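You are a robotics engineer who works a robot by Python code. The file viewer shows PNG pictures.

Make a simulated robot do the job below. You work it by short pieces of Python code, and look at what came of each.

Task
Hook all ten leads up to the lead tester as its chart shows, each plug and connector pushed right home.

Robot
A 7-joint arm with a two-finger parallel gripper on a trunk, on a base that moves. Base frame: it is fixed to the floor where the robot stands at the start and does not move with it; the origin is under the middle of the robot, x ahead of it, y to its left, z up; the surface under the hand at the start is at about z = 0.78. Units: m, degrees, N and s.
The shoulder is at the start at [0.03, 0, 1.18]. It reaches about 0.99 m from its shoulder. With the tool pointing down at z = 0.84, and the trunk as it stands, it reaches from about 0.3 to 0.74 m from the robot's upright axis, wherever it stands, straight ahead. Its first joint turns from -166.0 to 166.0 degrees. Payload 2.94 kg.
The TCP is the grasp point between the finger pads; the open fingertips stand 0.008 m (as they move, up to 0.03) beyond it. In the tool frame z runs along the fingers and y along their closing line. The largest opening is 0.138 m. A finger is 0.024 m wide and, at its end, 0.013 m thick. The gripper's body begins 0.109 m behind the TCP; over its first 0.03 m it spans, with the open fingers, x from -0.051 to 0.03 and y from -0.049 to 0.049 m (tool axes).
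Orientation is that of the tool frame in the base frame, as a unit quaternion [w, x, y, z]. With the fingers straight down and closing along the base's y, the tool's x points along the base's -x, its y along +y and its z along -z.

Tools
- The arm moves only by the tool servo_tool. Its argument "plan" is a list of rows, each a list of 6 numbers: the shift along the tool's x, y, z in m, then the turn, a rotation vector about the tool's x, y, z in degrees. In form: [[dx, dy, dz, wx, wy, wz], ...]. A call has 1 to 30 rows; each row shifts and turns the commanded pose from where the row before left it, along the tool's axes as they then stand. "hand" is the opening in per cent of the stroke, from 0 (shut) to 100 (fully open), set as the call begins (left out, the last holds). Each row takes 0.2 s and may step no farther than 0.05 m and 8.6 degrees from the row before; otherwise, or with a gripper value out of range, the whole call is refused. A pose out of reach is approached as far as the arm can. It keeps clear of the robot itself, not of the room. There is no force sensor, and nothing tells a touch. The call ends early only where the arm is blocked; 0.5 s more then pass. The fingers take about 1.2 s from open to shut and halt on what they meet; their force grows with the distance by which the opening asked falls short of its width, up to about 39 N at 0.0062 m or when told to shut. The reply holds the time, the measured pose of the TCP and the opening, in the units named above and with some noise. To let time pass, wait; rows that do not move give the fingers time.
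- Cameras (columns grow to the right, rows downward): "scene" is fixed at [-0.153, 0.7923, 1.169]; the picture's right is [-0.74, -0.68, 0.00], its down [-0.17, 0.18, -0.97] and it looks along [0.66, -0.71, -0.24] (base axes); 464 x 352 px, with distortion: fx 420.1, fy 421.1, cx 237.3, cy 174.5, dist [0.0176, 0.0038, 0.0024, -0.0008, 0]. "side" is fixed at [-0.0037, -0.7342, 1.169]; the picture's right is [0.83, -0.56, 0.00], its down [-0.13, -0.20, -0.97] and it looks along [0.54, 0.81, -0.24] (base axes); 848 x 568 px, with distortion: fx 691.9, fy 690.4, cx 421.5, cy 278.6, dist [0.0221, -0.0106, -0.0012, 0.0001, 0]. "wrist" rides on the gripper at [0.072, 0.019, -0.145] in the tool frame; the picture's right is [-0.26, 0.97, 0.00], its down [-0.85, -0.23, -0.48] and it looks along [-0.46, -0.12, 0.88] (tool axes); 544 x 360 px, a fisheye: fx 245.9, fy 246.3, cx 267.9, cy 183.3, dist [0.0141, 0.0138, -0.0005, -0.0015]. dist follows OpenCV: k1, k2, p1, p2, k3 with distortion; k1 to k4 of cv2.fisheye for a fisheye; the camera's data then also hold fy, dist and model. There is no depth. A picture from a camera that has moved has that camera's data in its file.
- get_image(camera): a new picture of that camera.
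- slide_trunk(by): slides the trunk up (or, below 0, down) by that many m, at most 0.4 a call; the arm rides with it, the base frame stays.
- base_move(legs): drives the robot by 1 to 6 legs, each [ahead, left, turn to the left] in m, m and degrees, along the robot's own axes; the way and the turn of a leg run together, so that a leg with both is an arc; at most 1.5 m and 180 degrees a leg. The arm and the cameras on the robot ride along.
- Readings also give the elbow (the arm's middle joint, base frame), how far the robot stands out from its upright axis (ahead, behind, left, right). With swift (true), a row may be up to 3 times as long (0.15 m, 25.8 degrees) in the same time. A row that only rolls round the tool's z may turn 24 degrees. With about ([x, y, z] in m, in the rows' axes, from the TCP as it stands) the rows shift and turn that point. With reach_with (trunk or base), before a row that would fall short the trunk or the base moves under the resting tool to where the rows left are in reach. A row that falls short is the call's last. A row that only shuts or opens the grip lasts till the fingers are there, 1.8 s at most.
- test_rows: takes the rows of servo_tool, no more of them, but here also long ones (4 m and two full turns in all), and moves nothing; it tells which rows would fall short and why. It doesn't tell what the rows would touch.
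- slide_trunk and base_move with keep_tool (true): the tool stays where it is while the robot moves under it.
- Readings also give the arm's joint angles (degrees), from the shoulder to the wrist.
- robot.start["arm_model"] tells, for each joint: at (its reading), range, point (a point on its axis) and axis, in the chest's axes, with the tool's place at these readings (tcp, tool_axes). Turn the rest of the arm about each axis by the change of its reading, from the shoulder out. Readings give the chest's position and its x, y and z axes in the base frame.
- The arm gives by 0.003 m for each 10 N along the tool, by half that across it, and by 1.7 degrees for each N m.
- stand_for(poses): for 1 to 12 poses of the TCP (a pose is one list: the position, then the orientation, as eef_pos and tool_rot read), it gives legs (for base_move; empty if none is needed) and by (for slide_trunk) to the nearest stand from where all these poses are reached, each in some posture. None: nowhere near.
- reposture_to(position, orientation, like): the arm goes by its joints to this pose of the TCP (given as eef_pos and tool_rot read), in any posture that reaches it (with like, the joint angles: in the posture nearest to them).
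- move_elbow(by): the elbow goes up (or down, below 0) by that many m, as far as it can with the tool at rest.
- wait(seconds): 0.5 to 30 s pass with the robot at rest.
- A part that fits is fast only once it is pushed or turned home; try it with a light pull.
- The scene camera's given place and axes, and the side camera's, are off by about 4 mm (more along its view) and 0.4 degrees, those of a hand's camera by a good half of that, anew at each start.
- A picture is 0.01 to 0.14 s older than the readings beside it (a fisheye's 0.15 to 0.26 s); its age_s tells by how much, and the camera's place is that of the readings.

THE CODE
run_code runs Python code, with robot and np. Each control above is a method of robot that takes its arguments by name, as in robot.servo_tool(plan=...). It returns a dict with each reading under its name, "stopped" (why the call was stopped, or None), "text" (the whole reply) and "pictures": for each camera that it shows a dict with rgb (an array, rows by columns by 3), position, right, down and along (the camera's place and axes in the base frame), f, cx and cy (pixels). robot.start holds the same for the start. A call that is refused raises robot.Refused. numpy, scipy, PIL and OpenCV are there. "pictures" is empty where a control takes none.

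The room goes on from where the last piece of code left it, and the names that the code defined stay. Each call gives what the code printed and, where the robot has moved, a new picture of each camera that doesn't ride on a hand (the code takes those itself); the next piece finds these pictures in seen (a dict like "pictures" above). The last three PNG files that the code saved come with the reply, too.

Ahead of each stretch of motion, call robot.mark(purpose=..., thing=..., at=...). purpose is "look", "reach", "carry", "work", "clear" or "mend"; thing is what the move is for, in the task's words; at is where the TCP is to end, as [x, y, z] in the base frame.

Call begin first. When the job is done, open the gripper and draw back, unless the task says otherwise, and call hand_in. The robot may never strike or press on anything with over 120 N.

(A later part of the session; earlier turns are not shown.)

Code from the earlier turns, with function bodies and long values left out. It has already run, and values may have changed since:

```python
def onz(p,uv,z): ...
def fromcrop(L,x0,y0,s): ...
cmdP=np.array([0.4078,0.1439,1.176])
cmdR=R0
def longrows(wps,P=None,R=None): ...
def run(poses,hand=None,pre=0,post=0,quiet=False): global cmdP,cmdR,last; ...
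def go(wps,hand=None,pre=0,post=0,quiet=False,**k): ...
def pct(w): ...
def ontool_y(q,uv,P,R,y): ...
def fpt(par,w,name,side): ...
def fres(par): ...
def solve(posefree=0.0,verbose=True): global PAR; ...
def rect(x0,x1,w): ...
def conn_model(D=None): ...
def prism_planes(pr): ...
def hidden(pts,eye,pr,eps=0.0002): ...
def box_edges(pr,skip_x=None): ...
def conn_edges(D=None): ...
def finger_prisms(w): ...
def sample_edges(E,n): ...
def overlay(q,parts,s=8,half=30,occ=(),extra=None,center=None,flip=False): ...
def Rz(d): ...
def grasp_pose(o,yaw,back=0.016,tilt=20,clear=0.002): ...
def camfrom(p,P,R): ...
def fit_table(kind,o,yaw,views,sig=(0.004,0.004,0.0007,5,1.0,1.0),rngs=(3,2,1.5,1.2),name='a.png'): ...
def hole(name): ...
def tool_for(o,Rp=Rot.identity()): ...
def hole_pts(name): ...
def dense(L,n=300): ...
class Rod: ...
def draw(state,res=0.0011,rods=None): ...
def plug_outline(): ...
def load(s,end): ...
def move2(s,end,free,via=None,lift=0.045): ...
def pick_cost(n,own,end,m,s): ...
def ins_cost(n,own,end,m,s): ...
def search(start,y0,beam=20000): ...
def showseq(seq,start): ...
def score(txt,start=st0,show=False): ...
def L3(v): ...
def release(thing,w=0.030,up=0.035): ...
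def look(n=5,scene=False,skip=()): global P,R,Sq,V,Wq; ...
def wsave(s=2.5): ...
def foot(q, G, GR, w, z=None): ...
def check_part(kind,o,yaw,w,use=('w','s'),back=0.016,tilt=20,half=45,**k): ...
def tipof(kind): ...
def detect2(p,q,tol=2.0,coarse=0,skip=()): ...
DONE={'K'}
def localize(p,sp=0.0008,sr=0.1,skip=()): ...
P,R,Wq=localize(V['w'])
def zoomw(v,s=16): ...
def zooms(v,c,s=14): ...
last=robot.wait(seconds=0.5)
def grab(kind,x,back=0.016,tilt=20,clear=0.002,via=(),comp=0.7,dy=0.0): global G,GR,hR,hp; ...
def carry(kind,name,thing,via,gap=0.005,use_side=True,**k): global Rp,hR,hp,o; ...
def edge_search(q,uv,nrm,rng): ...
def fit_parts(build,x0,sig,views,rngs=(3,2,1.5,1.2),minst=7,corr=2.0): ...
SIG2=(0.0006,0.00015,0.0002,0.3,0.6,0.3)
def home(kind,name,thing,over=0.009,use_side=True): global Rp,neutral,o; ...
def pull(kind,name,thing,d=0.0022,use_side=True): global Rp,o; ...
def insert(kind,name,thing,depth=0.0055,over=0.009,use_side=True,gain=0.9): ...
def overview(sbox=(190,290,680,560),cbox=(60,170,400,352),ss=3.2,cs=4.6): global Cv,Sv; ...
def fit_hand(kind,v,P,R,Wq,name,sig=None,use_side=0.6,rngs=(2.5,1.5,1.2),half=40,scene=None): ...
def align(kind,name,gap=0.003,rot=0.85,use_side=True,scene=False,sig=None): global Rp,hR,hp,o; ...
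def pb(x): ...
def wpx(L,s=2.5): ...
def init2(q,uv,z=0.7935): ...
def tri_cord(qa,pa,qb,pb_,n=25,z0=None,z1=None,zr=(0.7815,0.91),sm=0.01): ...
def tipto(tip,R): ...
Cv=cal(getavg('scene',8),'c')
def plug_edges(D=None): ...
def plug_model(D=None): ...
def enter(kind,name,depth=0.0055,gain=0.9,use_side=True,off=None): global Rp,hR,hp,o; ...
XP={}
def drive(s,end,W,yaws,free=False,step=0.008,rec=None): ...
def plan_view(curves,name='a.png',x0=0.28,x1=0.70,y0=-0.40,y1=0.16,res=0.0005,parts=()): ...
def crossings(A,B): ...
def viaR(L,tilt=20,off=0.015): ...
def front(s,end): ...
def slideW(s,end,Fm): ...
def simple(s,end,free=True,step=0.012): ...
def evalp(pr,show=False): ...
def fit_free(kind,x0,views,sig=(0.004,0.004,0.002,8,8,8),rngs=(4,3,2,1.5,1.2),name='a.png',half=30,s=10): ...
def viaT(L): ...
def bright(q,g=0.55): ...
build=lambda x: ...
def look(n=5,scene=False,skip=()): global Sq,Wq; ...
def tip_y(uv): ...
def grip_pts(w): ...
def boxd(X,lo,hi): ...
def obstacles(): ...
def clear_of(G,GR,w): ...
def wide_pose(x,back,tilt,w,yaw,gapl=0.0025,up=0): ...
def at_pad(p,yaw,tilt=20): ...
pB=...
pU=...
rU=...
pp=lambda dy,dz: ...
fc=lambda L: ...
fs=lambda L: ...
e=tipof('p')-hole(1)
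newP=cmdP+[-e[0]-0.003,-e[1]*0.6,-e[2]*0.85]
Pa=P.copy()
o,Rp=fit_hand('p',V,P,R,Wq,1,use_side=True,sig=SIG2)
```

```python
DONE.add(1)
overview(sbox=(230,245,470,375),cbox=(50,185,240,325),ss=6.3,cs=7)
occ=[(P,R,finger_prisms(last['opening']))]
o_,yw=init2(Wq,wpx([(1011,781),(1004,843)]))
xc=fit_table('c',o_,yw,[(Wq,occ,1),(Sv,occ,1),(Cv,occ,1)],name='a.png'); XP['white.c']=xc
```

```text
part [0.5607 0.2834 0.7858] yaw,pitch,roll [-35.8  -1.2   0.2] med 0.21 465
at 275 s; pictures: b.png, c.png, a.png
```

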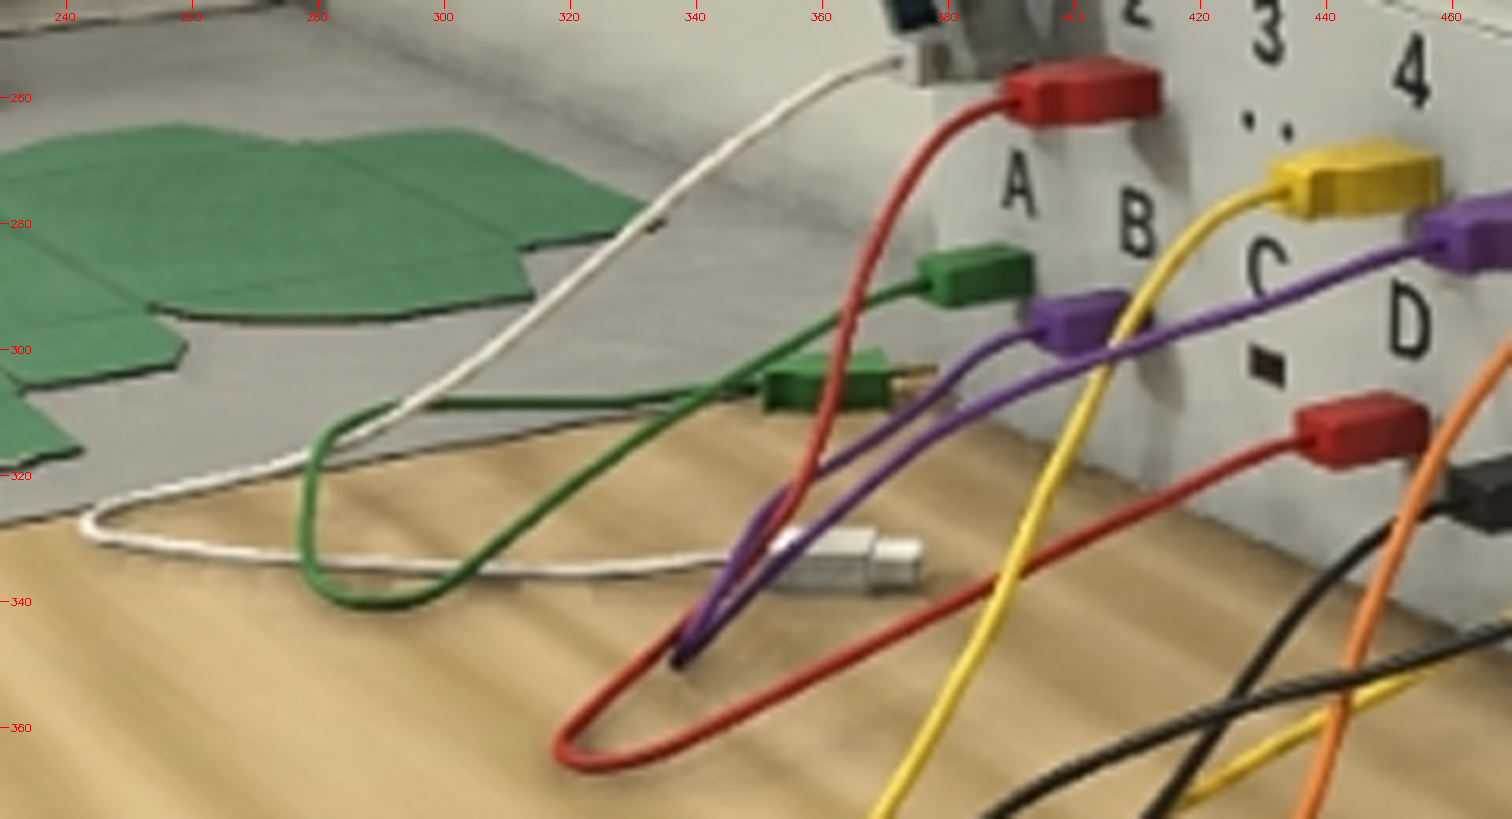

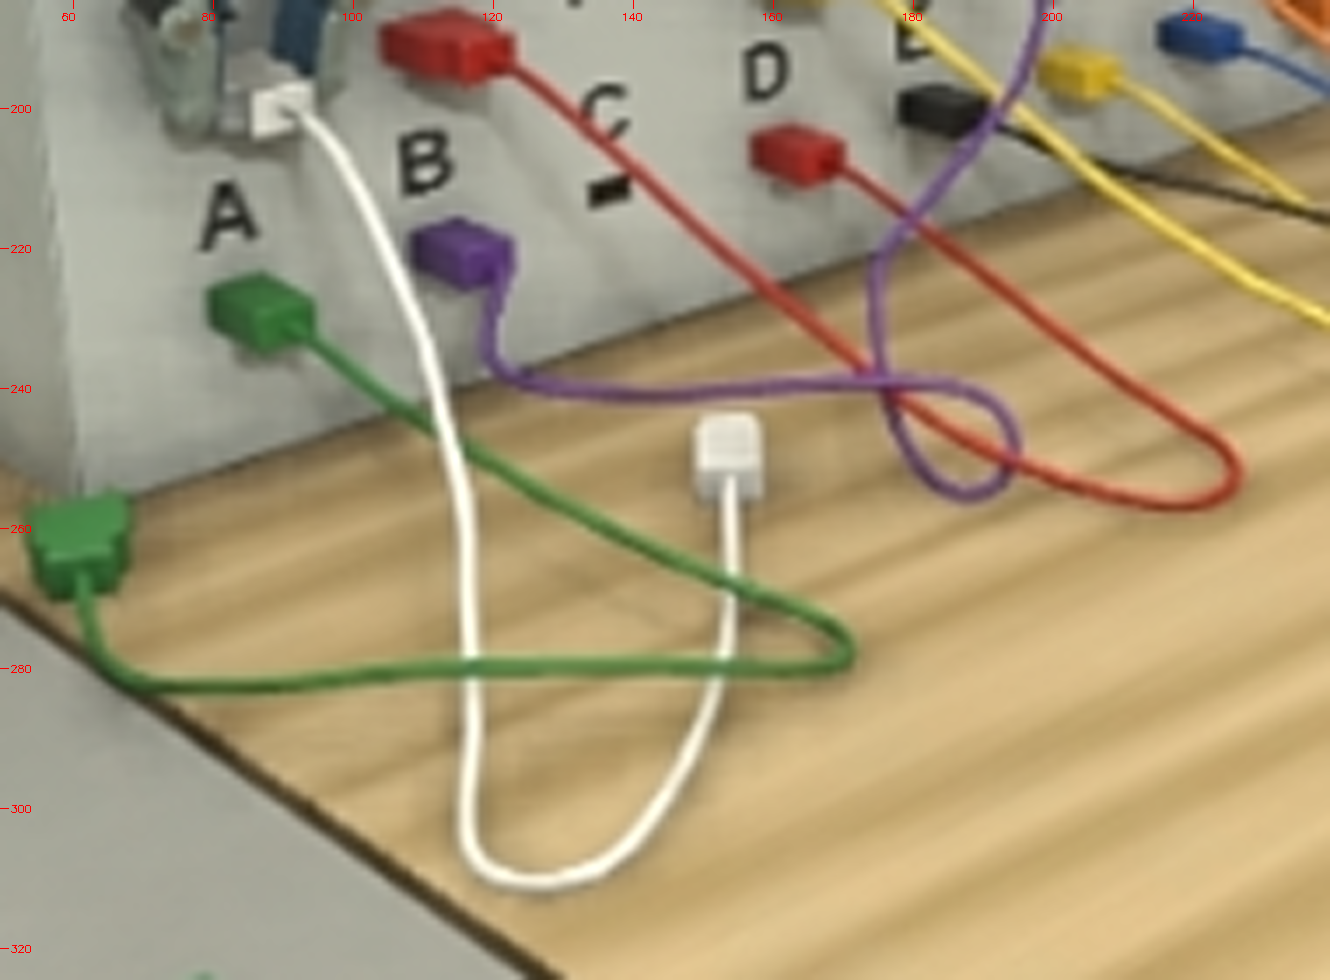

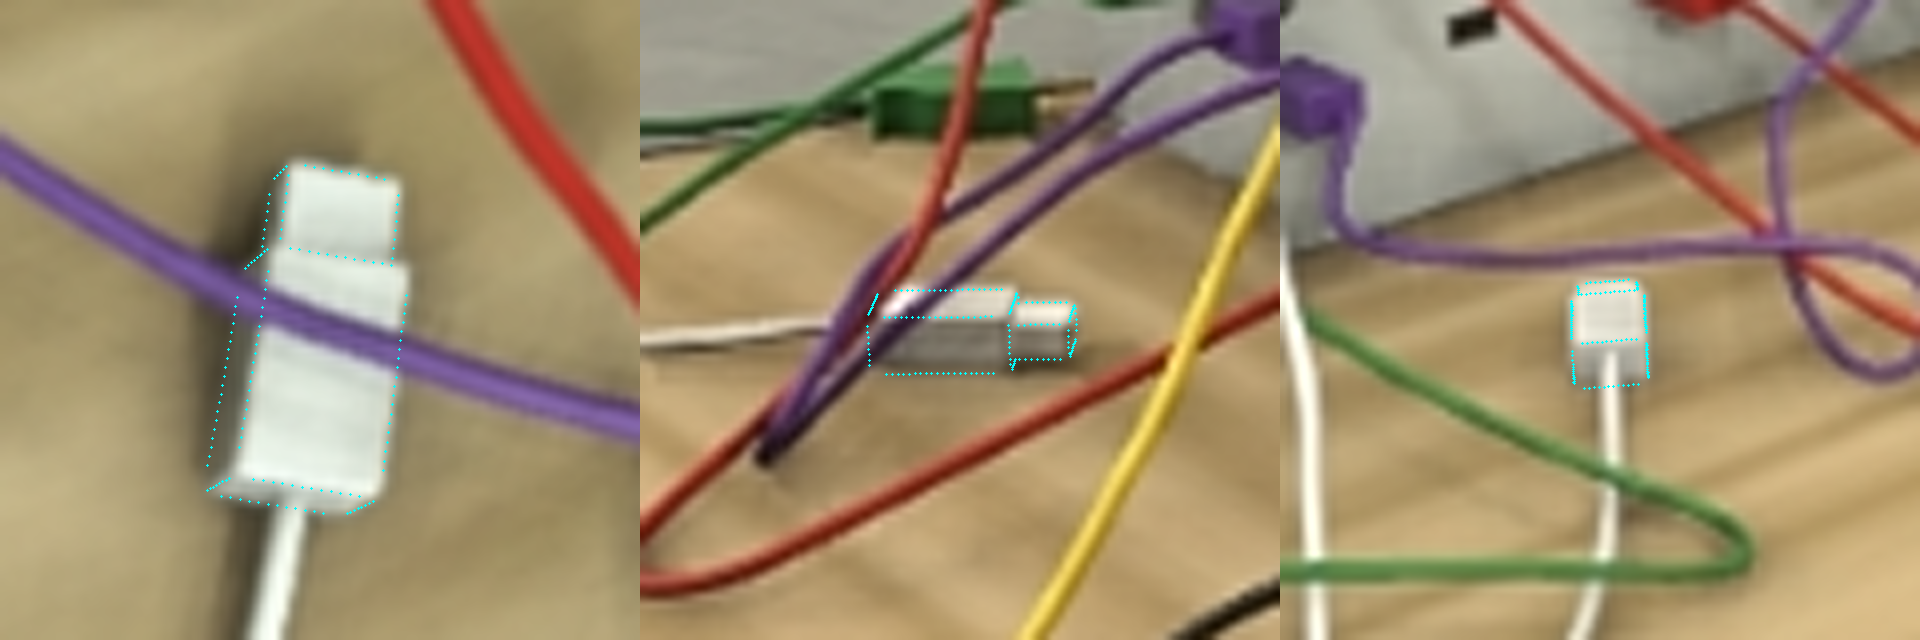

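```python
fc=lambda L:fromcrop(L,50,185,7); fs=lambda L:fromcrop(L,230,245,6.3)
pBw=tri_cord(Wq,wpx([(892,612),(885,645),(868,680),(868,712),(890,742),(930,768),(980,795),(1040,817),(1100,832),(1150,842),(1180,852)]),Cv,fc([(505,265),(492,310),(492,355),(520,380),(580,392),(660,396),(760,388),(860,380),(940,383),(990,400),(1015,440)]),n=16,z0=0.834)
rUw=tri_cord(Wq,wpx([(937,508),(965,560),(1000,622),(1040,690),(1078,748),(1110,795),(1140,840),(1175,895)]),Cv,fc([(512,62),(580,120),(660,192),(740,262),(820,333),(890,395),(960,440),(1030,470),(1100,493),(1180,508)]),n=16,z0=0.904)
pUw=tri_cord(Wq,wpx([(1285,385),(1308,430),(1314,490),(1305,550),(1275,610),(1225,665),(1175,710),(1148,760),(1133,820),(1126,870)]),Cv,fc([(1043,0),(1030,60),(990,120),(940,180),(890,240),(876,290),(880,360),(895,430),(925,480),(965,497)]),n=16)
gA=tri_cord(Cv,fc([(300,330),(360,378),(430,428),(500,472),(580,515),(660,553),(740,585),(810,612),(845,638),(845,662)]),Sv,fs([(925,285),(870,300),(800,340),(720,388),(640,438),(560,497),(490,553),(440,590),(390,605),(340,598)]),n=16,z0=0.834)
gB=tri_cord(Cv,fc([(845,662),(800,671),(720,668),(600,665),(470,667),(360,674),(260,686),(170,686),(115,668),(90,625),(82,575)]),Sv,fs([(390,605),(340,598),(312,570),(308,510),(318,450),(350,418),(420,402),(520,402),(620,402),(700,393),(765,383)]),n=16,z1=0.7865)
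wU=tri_cord(Cv,fc([(285,108),(330,140),(375,215),(420,330),(455,450),(468,540),(468,660),(472,740),(468,820),(480,862),(530,884)]),Sv,fs([(900,62),(850,72),(790,105),(700,175),(600,260),(500,345),(410,410),(320,452),(220,478),(120,502),(90,520),(100,537)]),n=16,z0=0.904)
wL=np.array([onz(Cv,u,0.782)[0] for u in fc([(530,884),(600,872),(650,830),(695,750),(720,680),(731,610),(733,540)])])
for X in (pBw,rUw,pUw,gA,gB,wU,wL): print(np.round(X,3).tolist())
o_,yw=init2(Wq,wpx([(584,703),(562,785)]))
xg=fit_table('p',o_,yw,[(Wq,occ,1),(Sv,occ,1),(Cv,occ,1)],name='b.png'); XP['green.p']=xg
parts=[(hole(1)[:2],0,'p',(150,150,150)),(XP['white.c'][:2],XP['white.c'][3],'c',(150,150,150)),(XP['green.p'][:2],XP['green.p'][3],'p',(0,140,0)),(hole('A')[:2],0,'c',(0,140,0)),(hole('B')[:2],0,'c',(120,0,160)),(hole('D')[:2],0,'c',(220,0,0))]
_=plan_view([(gA,(0,140,0)),(gB,(0,140,0)),(wU,(150,150,150)),(wL,(150,150,150)),(pBw,(120,0,160)),(pUw,(120,0,160)),(pB[-4:],(120,0,160)),(pU[:4],(120,0,160)),(rUw,(220,0,0)),(rU[-7:],(220,0,0))],parts=parts,y0=0.08,y1=0.52,x0=0.32,res=0.0004)
```

```text
[[0.636, 0.315, 0.834], [0.626, 0.321, 0.829], [0.62, 0.329, 0.823], [0.611, 0.335, 0.818], [0.6, 0.334, 0.813], [0.59, 0.329, 0.81], [0.58, 0.322, 0.809], [0.57, 0.315, 0.809], [0.56, 0.308, 0.809], [0.551, 0.3, 0.81], [0.542, 0.292, 0.811], [0.534, 0.284, 0.812], [0.525, 0.275, 0.813], [0.517, 0.265, 0.813], [0.508, 0.254, 0.812], [0.497, 0.243, 0.81]]
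[[0.629, 0.315, 0.903], [0.617, 0.318, 0.905], [0.608, 0.318, 0.904], [0.6, 0.316, 0.9], [0.593, 0.313, 0.895], [0.586, 0.31, 0.889], [0.579, 0.306, 0.882], [0.571, 0.301, 0.874], [0.563, 0.295, 0.864], [0.555, 0.288, 0.854], [0.545, 0.279, 0.841], [0.534, 0.269, 0.827], [0.522, 0.259, 0.813], [0.508, 0.25, 0.801], [0.494, 0.245, 0.794], [0.48, 0.242, 0.792]]
[[0.634, 0.073, 0.889], [0.61, 0.096, 0.893], [0.592, 0.116, 0.892], [0.579, 0.131, 0.887], [0.568, 0.145, 0.882], [0.56, 0.16, 0.876], [0.554, 0.175, 0.87], [0.551, 0.189, 0.863], [0.549, 0.203, 0.856], [0.548, 0.215, 0.849], [0.548, 0.227, 0.841], [0.544, 0.236, 0.831], [0.536, 0.243, 0.821], [0.527, 0.25, 0.813], [0.515, 0.257, 0.808], [0.504, 0.265, 0.804]]
[[0.632, 0.385, 0.834], [0.613, 0.385, 0.83], [0.597, 0.383, 0.826], [0.584, 0.38, 0.821], [0.569, 0.378, 0.817], [0.555, 0.375, 0.813], [0.541, 0.371, 0.809], [0.528, 0.367, 0.805], [0.516, 0.363, 0.802], [0.504, 0.358, 0.798], [0.492, 0.354, 0.795], [0.481, 0.348, 0.791], [0.471, 0.342, 0.788], [0.46, 0.337, 0.785], [0.446, 0.334, 0.783], [0.427, 0.344, 0.782]]
[[0.426, 0.345, 0.783], [0.426, 0.363, 0.787], [0.431, 0.377, 0.792], [0.437, 0.39, 0.796], [0.443, 0.403, 0.799], [0.449, 0.415, 0.801], [0.457, 0.426, 0.803], [0.466, 0.437, 0.803], [0.476, 0.446, 0.803], [0.486, 0.456, 0.801], [0.498, 0.465, 0.799], [0.512, 0.472, 0.795], [0.531, 0.478, 0.791], [0.558, 0.48, 0.786], [0.591, 0.473, 0.784], [0.62, 0.462, 0.786]]
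[[0.63, 0.384, 0.904], [0.603, 0.386, 0.9], [0.584, 0.387, 0.89], [0.569, 0.39, 0.879], [0.553, 0.393, 0.868], [0.539, 0.397, 0.857], [0.526, 0.401, 0.846], [0.513, 0.405, 0.835], [0.501, 0.411, 0.824], [0.489, 0.418, 0.814], [0.477, 0.426, 0.805], [0.463, 0.435, 0.798], [0.447, 0.445, 0.792], [0.431, 0.456, 0.788], [0.413, 0.465, 0.784], [0.398, 0.461, 0.782]]
[[0.398, 0.461, 0.782], [0.39, 0.447, 0.782], [0.397, 0.428, 0.782], [0.42, 0.398, 0.782], [0.445, 0.372, 0.782], [0.475, 0.346, 0.782], [0.51, 0.319, 0.782]]
part [0.6568 0.4455 0.7862] yaw,pitch,roll [-23.9  -0.5   0.1] med 0.20 305
at 275 s; pictures: b.png, a.png
```

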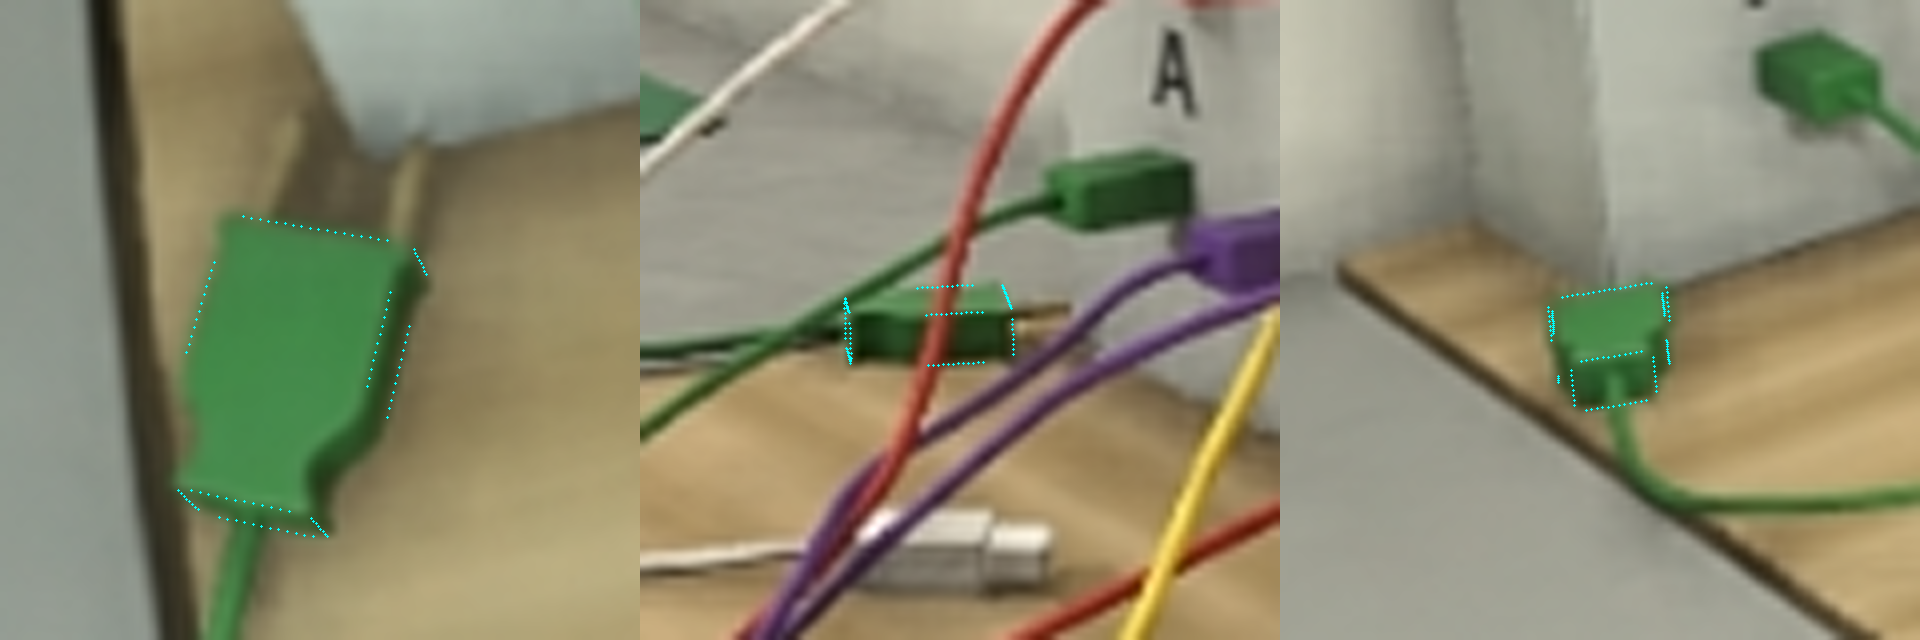

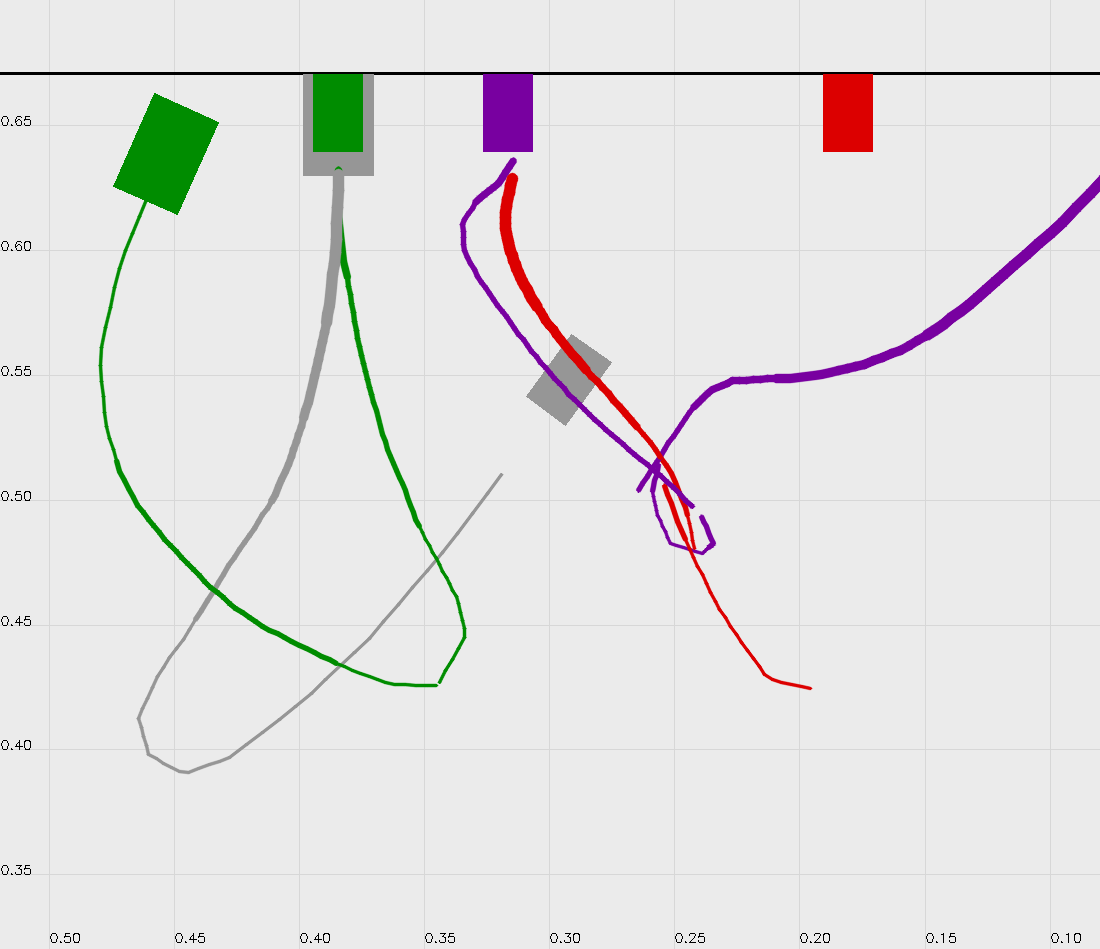

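```python
xc=XP['white.c']
G,GR=grasp_pose(xc[:2],xc[3],0.016,20,0.002); U=Rz(xc[3]).apply([1,0,0])
H=G-U*0.025+[0,0,0.0135]
up=cmdP+cmdR.apply([0,0,-0.03])
wps=viaT([((0.585,0.352,0.935),20,-12),((0.515,0.319,0.885),20,-32)])+[(H-U*0.008+[0,0,0.025],GR),(H,GR)]
print(robot.test_rows(plan=longrows([(up,cmdR)]+wps+[(G,GR),(G-U*0.045+[0,0,0.01],GR)]))['text'][:600])
release('white plug',w=0.037,up=0.03)
robot.mark(purpose='reach',thing='white connector',at=L3(G))
go(wps,hand=pct(0.029),post=3,vmax=0.035)
look(); x=check_part('c',xc[:2],xc[3],0.029,use=('w','s')); wsave()
```

```text
every row is in reach
t 276.3 n=4 cmd [0.631  0.3859 0.9614] err mm [-0.3 -0.6 -1. ] rot [ 0.13 -0.15 -0.09] open 36.6 
t 279.0 n=13 cmd [0.5192 0.3133 0.8275] err mm [ 0.3 -1.4 -1.7] rot [ 0.14 -0.02  0.05] open 28.6 
loc n=0 shift [0. 0. 0.] rms -1.00 | true-cmd [ 0.47 -1.09 -0.73] [ 0.01  0.1  -0.05]
part [0.5614 0.2835 0.7862] yaw,pitch,roll [-35.4  -0.9   0.2] med 0.31 244
at 279 s; pictures: scene, side, a.png, w.png
```

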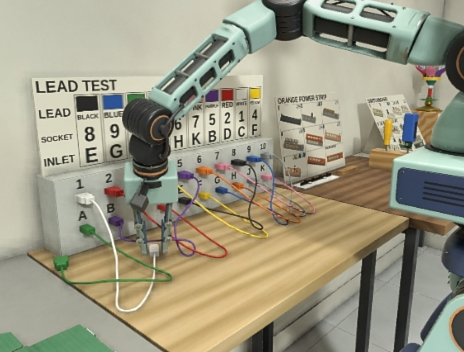

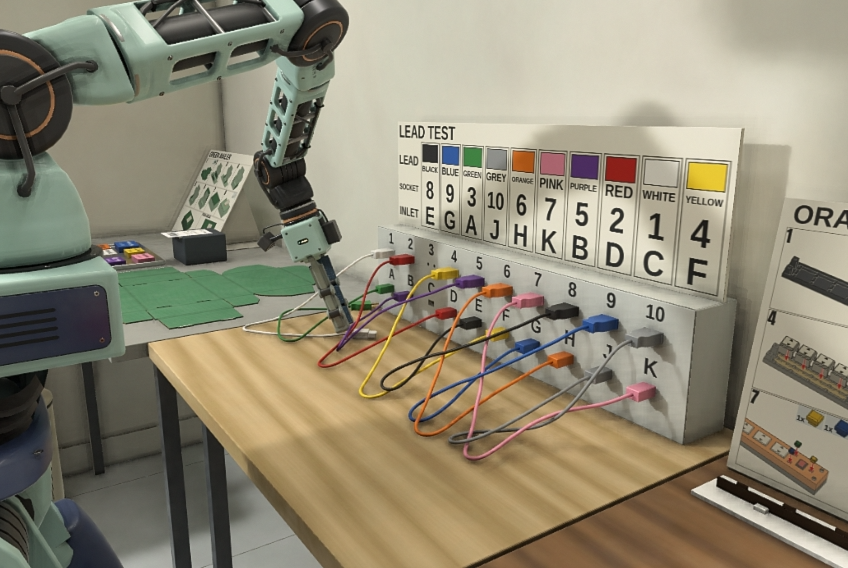

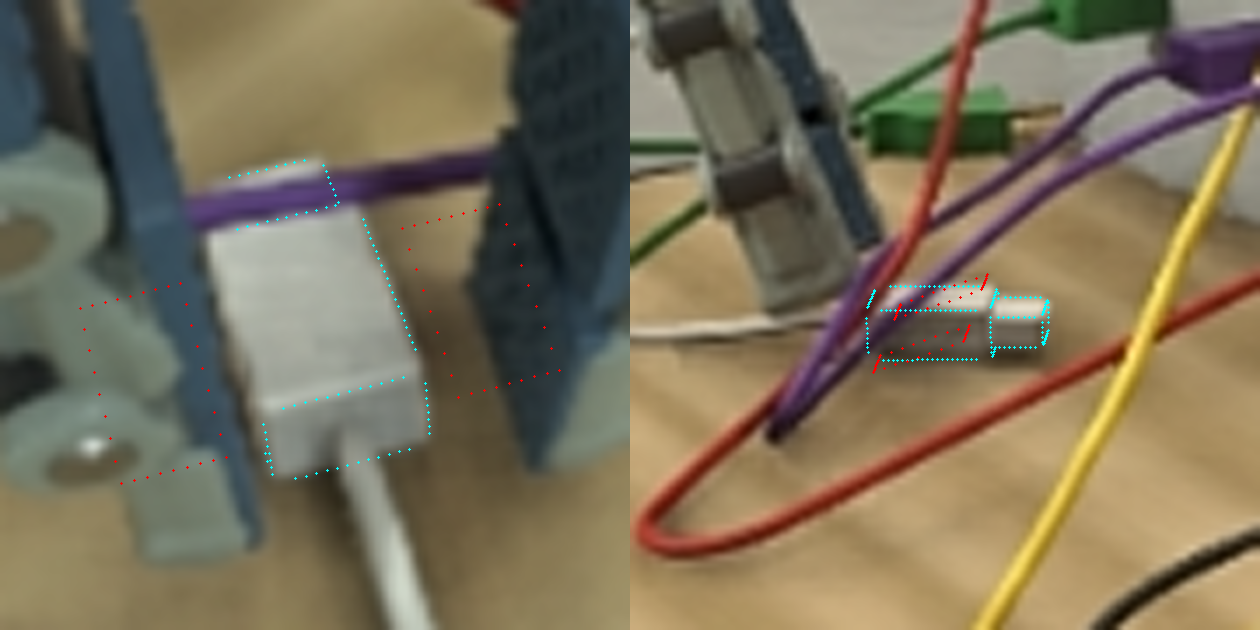

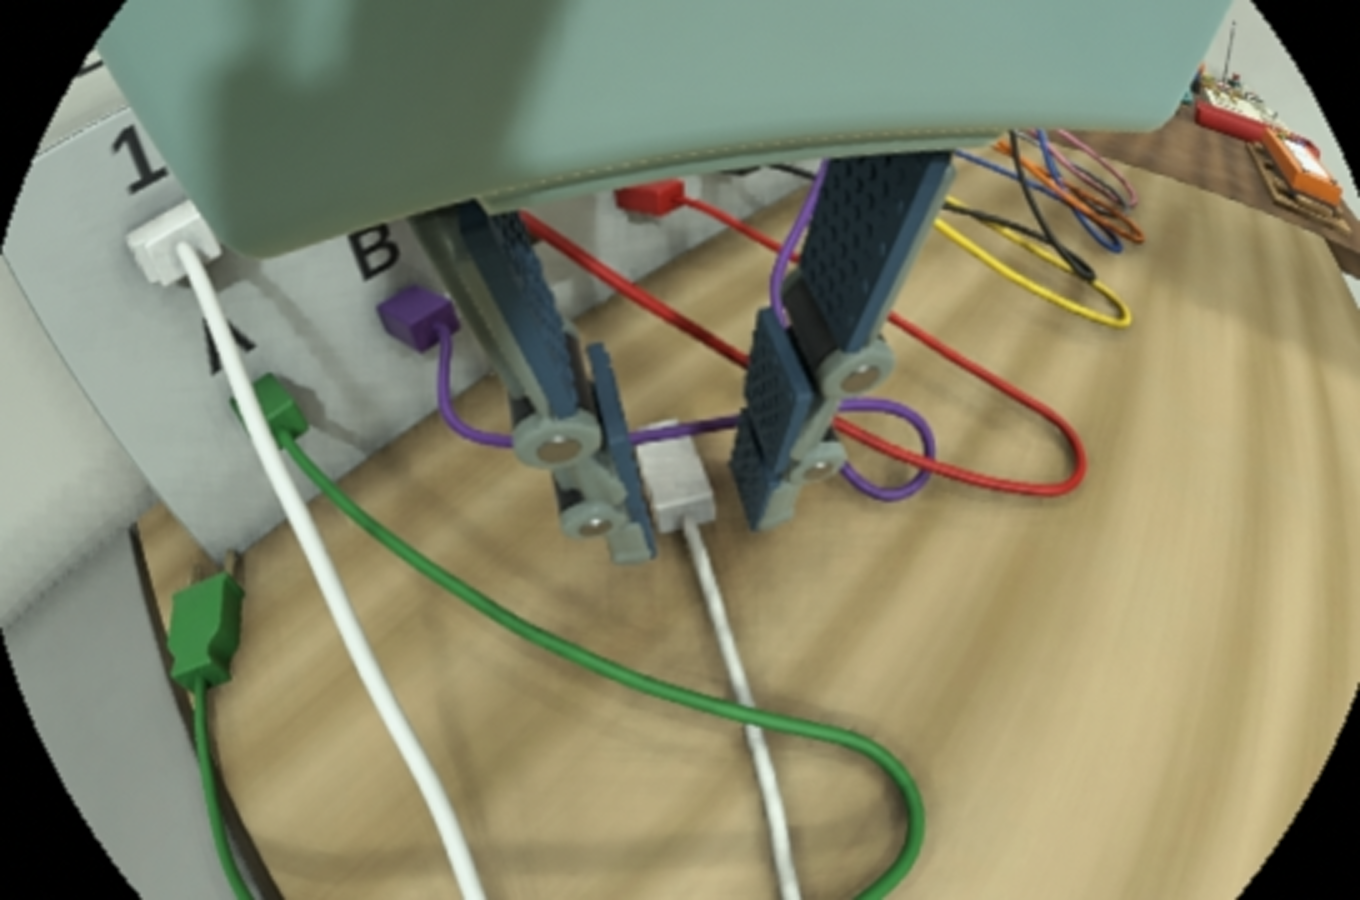

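```python
G,GR=grasp_pose(x[:2],x[3],0.016,20,0.002); U=Rz(x[3]).apply([1,0,0]); e=(P-cmdP)*0.7
grab('c',x,back=0.016,clear=0.002,via=[(G-e-U*0.016+[0,0,0.003],GR)])
wsave()
x2=check_part('c',x[:2],x[3],0.02,use=('w','s'))
```

```text
t 280.3 n=4 cmd [0.5397 0.2994 0.8145] err mm [ 0.8 -1.2  0.3] rot [0.22 0.12 0.17] open 28.6 
t 281.0 n=1 cmd [0.5397 0.2994 0.8145] err mm [ 0.9 -1.4  0.2] rot [-0.05 -0.06  0.  ] open 19.9 
loc n=0 shift [0. 0. 0.] rms -1.00 | true-cmd [-0.19 -0.53  0.33] [-0.18 -0.11  0.01]
hp [-0.0152  0.      0.0361]
part [0.5605 0.2834 0.7863] yaw,pitch,roll [-35.8   1.1  -0.1] med 0.27 149
at 281 s; pictures: scene, side, w.png, a.png
```

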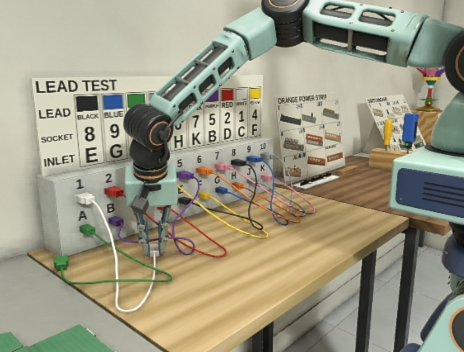

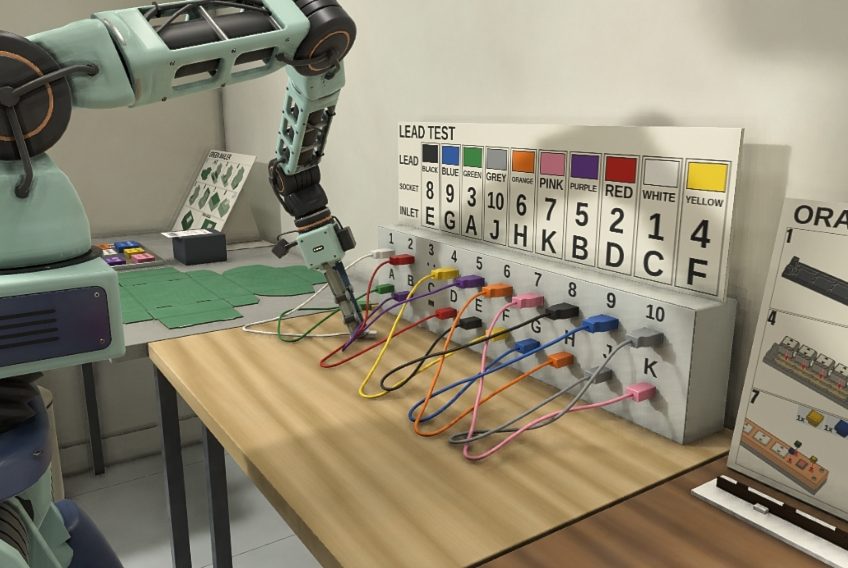

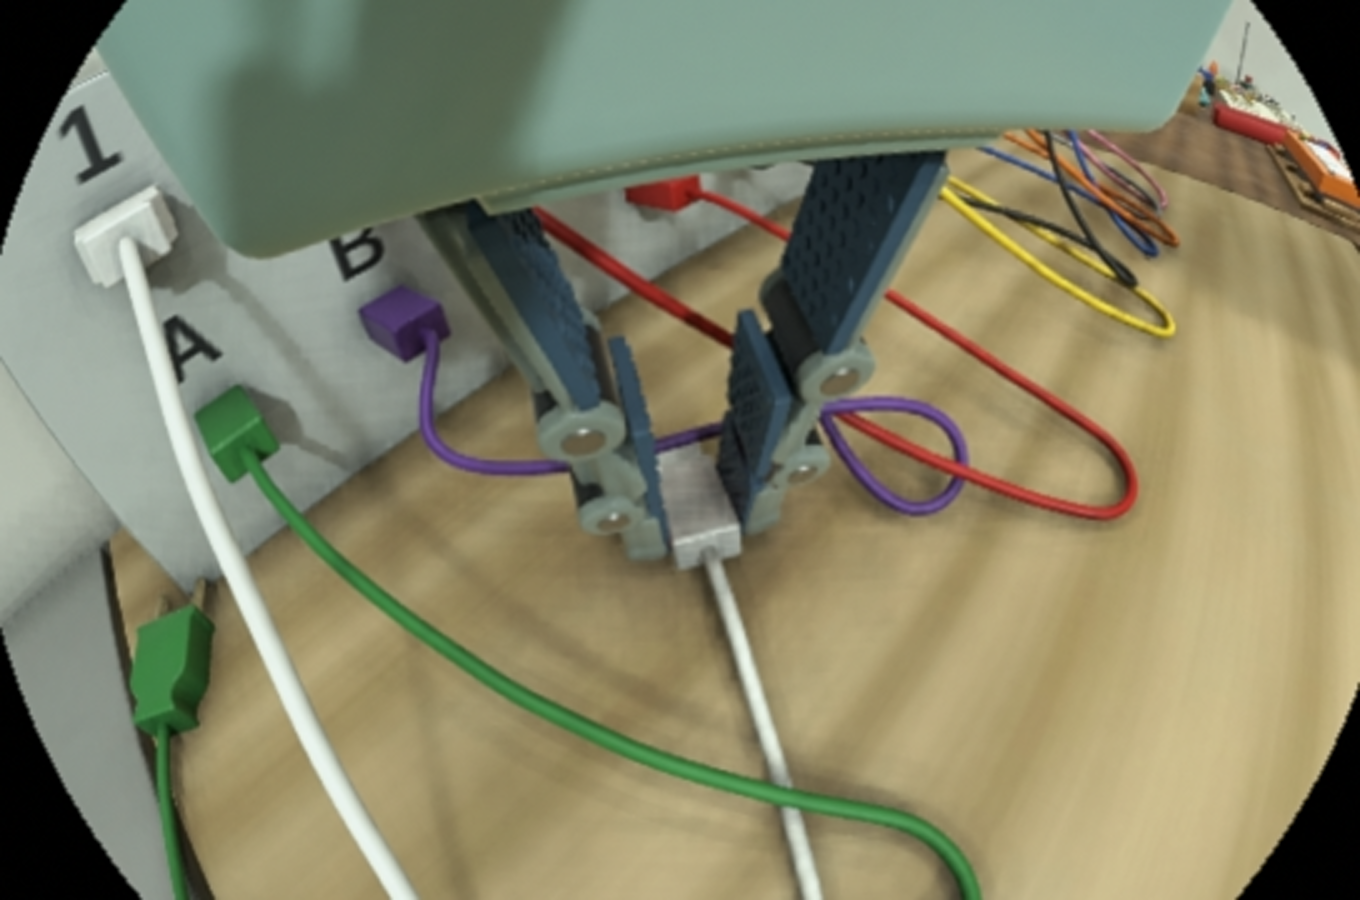

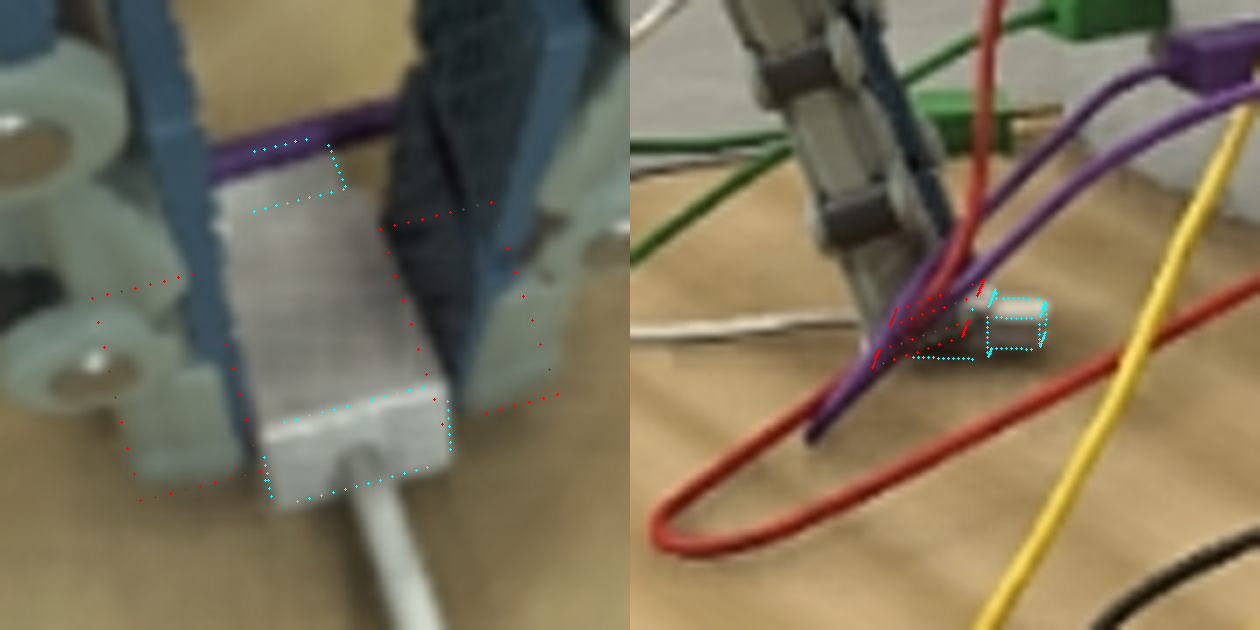

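```python
def viaO(L): return [tool_for(p,Rz(y))+((b,) if b else ()) for p,y,b in L]
L=[((0.5275,0.3065,0.792),-35.4,0.012),((0.513,0.296,0.836),-26,0.02),((0.532,0.262,0.862),-10,0.025),((0.595,0.2495,0.856),0,0.025)]
carry('c','C','white connector',via=lambda Tp,TR:viaO(L),gap=0.005,vmax=0.026)
```

```text
t 284.5 n=17 cmd [0.6259 0.2488 0.8629] err mm [-1.   0.5 -0.7] rot [ 0.17 -0.28 -0.32] open 19.9 
loc n=2 shift [-1.66  0.12 -1.28] rms 0.08 | true-cmd [-0.81 -0.4  -0.86] [ 0.11 -0.12 -0.27]
  inhand change [-0.75 -0.03  0.18] [-0.18  0.91  0.01] med 0.36 127 | tip-hole [-6.5  -0.63 -0.93] ypr [-0.45  0.79  0.11] | rigid [-5.75 -0.53 -0.78]
at 285 s; pictures: scene, side, a.png, w.png
```

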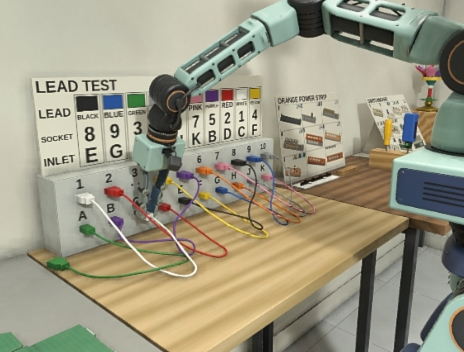

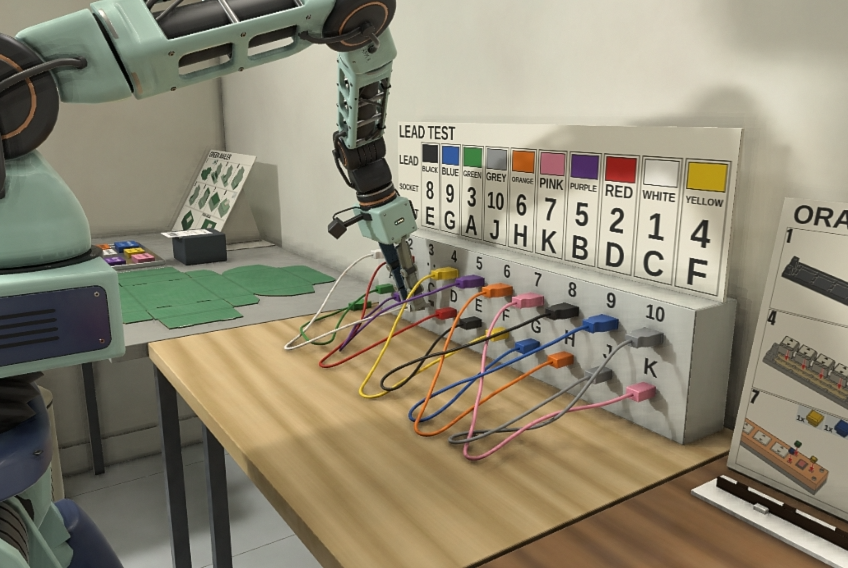

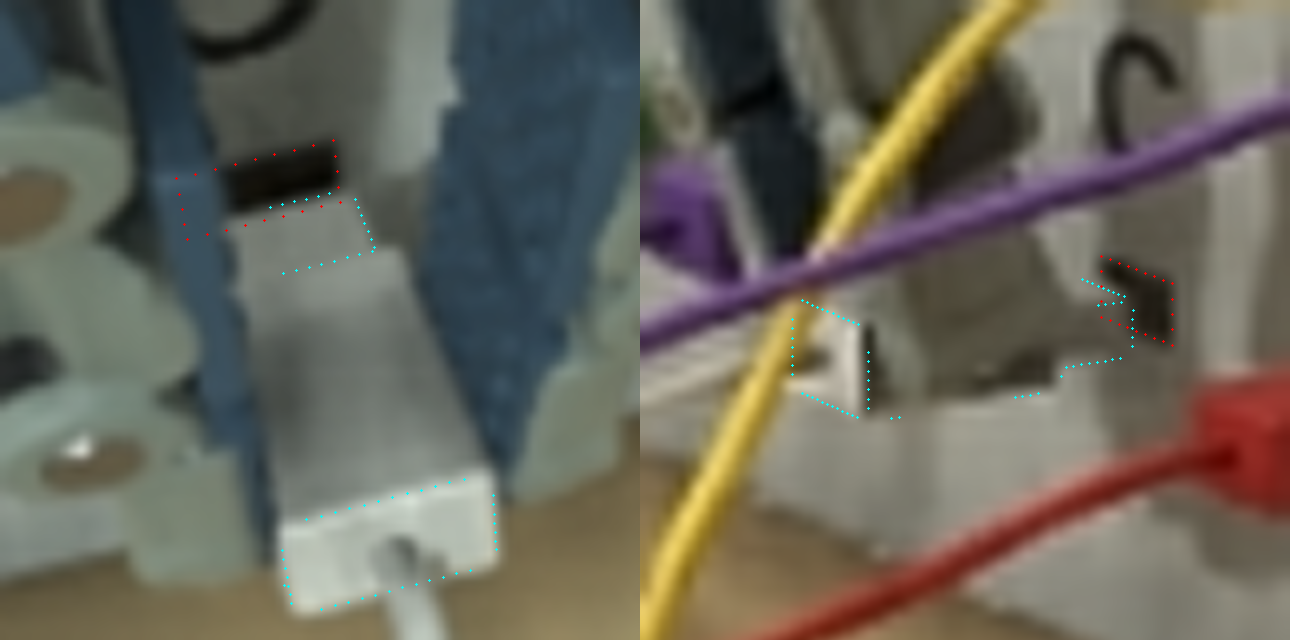

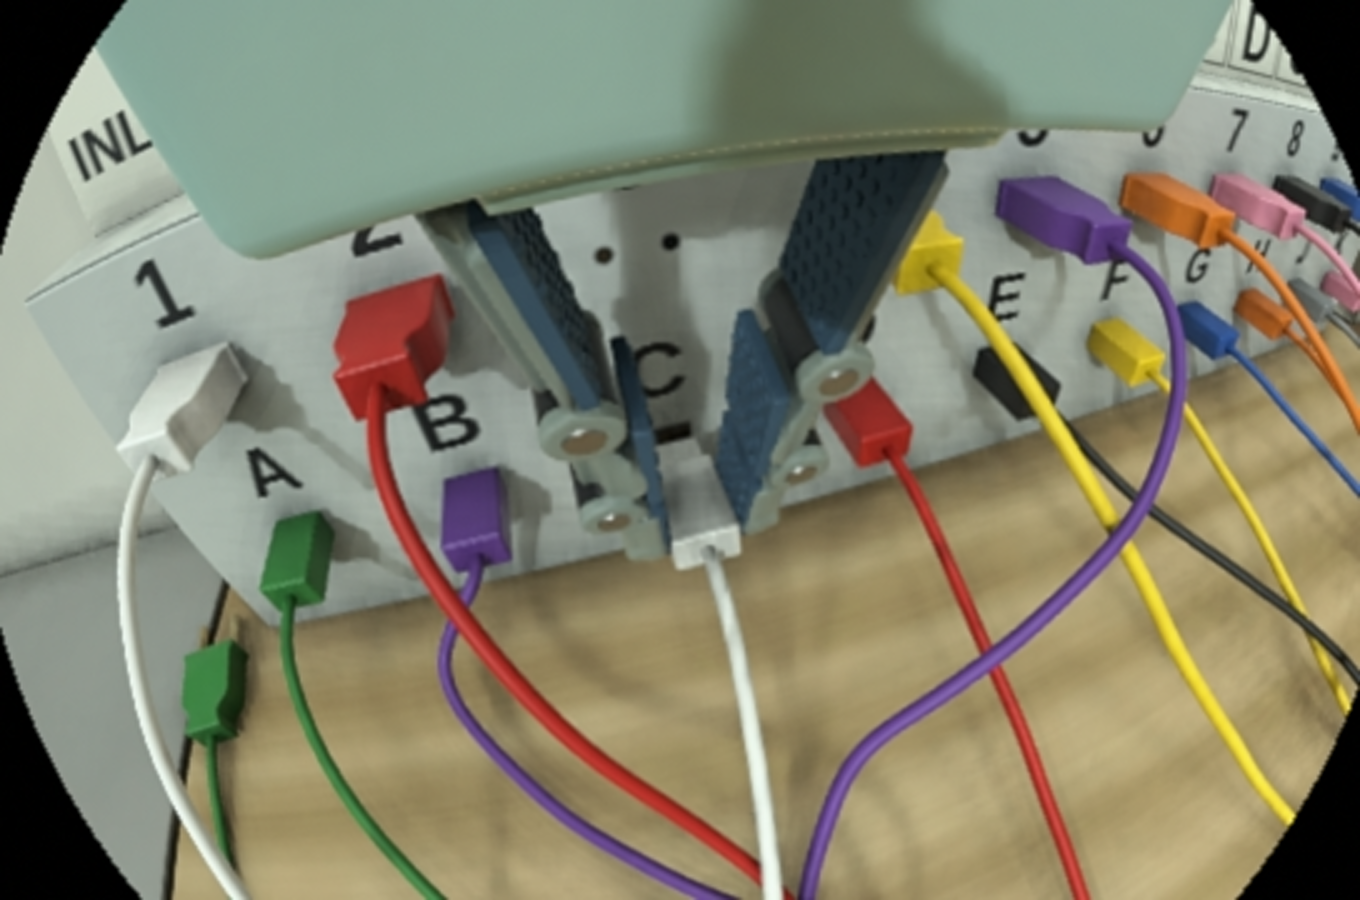

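```python
o,Rp=fit_hand('c',V,P,R,Wq,'C',use_side=0.9,sig=(0.002,0.0002,0.0015,0.5,4,0.5),rngs=(3,2,1.5,1.2))
```

```text
inhand change [-1.66  0.07  1.12] [-0.36  1.7  -0.02] med 0.19 125 | tip-hole [-7.42 -0.59 -0.27] ypr [-0.63  1.57  0.09] | rigid [-5.75 -0.53 -0.78]
at 285 s; pictures: a.png
```

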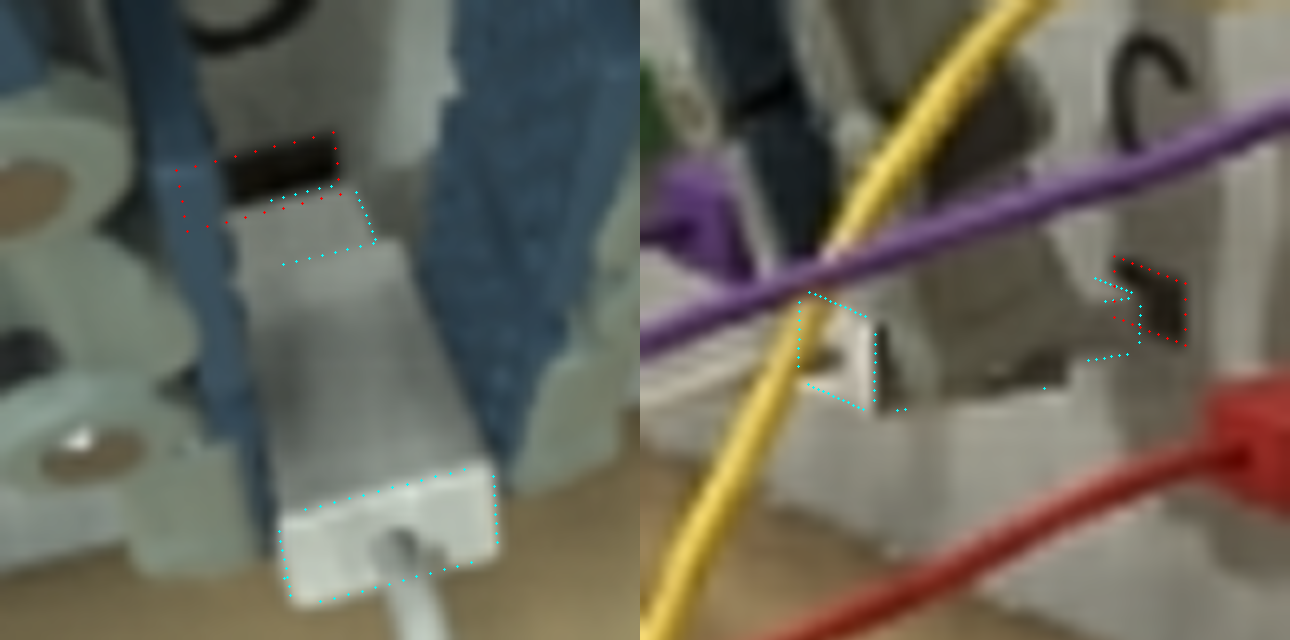

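```python
insert('c','C','white connector',depth=0.0055,over=0.0095,gain=0.8)
print(cmdP,DONE)
```

```text
t 286.2 n=8 cmd [0.6388 0.2494 0.8628] err mm [-1.9  0.4 -0.8] rot [-0.04 -0.04  0.23] open 19.9 
loc n=2 shift [-1.39 -1.31  0.16] rms 0.33 | true-cmd [-2.75 -0.19 -0.34] [-0.12  0.02  0.31]
  inhand change [-0.1   0.02  0.  ] [-0.08  0.17  0.  ] med 0.22 97 | tip-hole [ 3.39  0.47 -0.01] ypr [-0.13  1.89 -0.14] | rigid [3.49 0.49 0.05]
t 287.7 n=7 cmd [0.6548 0.2494 0.8628] err mm [-8.8  0.7  0.4] rot [-0.34  0.77 -0.06] open 19.9 
loc n=2 shift [-1.08 -0.6  -0.28] rms 0.06 | true-cmd [-9.33 -0.19 -0.28] [-0.41  0.66  0.05]
  inhand change [-0.07  0.   -0.01] [-0.    0.13 -0.01] med 0.23 83 | tip-hole [12.57  0.16 -0.35] ypr [-0.33  2.48 -0.44] | rigid [12.64  0.16 -0.3 ]
pressed: gap 0.22
t 289.0 n=6 cmd [0.6433 0.2494 0.8628] err mm [1.8 0.1 0.2] rot [-0.06 -0.62  0.34] open 19.9 
loc n=2 shift [-1.18  0.18 -0.45] rms 0.07 | true-cmd [ 1.08 -0.34 -0.72] [-0.22 -0.52  0.28]
  inhand change [-0.08  0.01 -0.03] [-0.04  0.14  0.01] med 0.16 86 | tip-hole [12.02  0.26 -0.05] ypr [-0.12  1.32 -0.22] | rigid [12.1   0.26  0.03]
pulled: gap 0.78 moved back 1.12
[0.6433 0.2494 0.8628] {'H', 2, 1, 4, 5, 6, 7, 'F', 9, 10, 8, 'A', 'D', 'G', 'J', 'K', 'C', 'B', 'E'}
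at 289 s; pictures: scene, side, a.png, w.png
```

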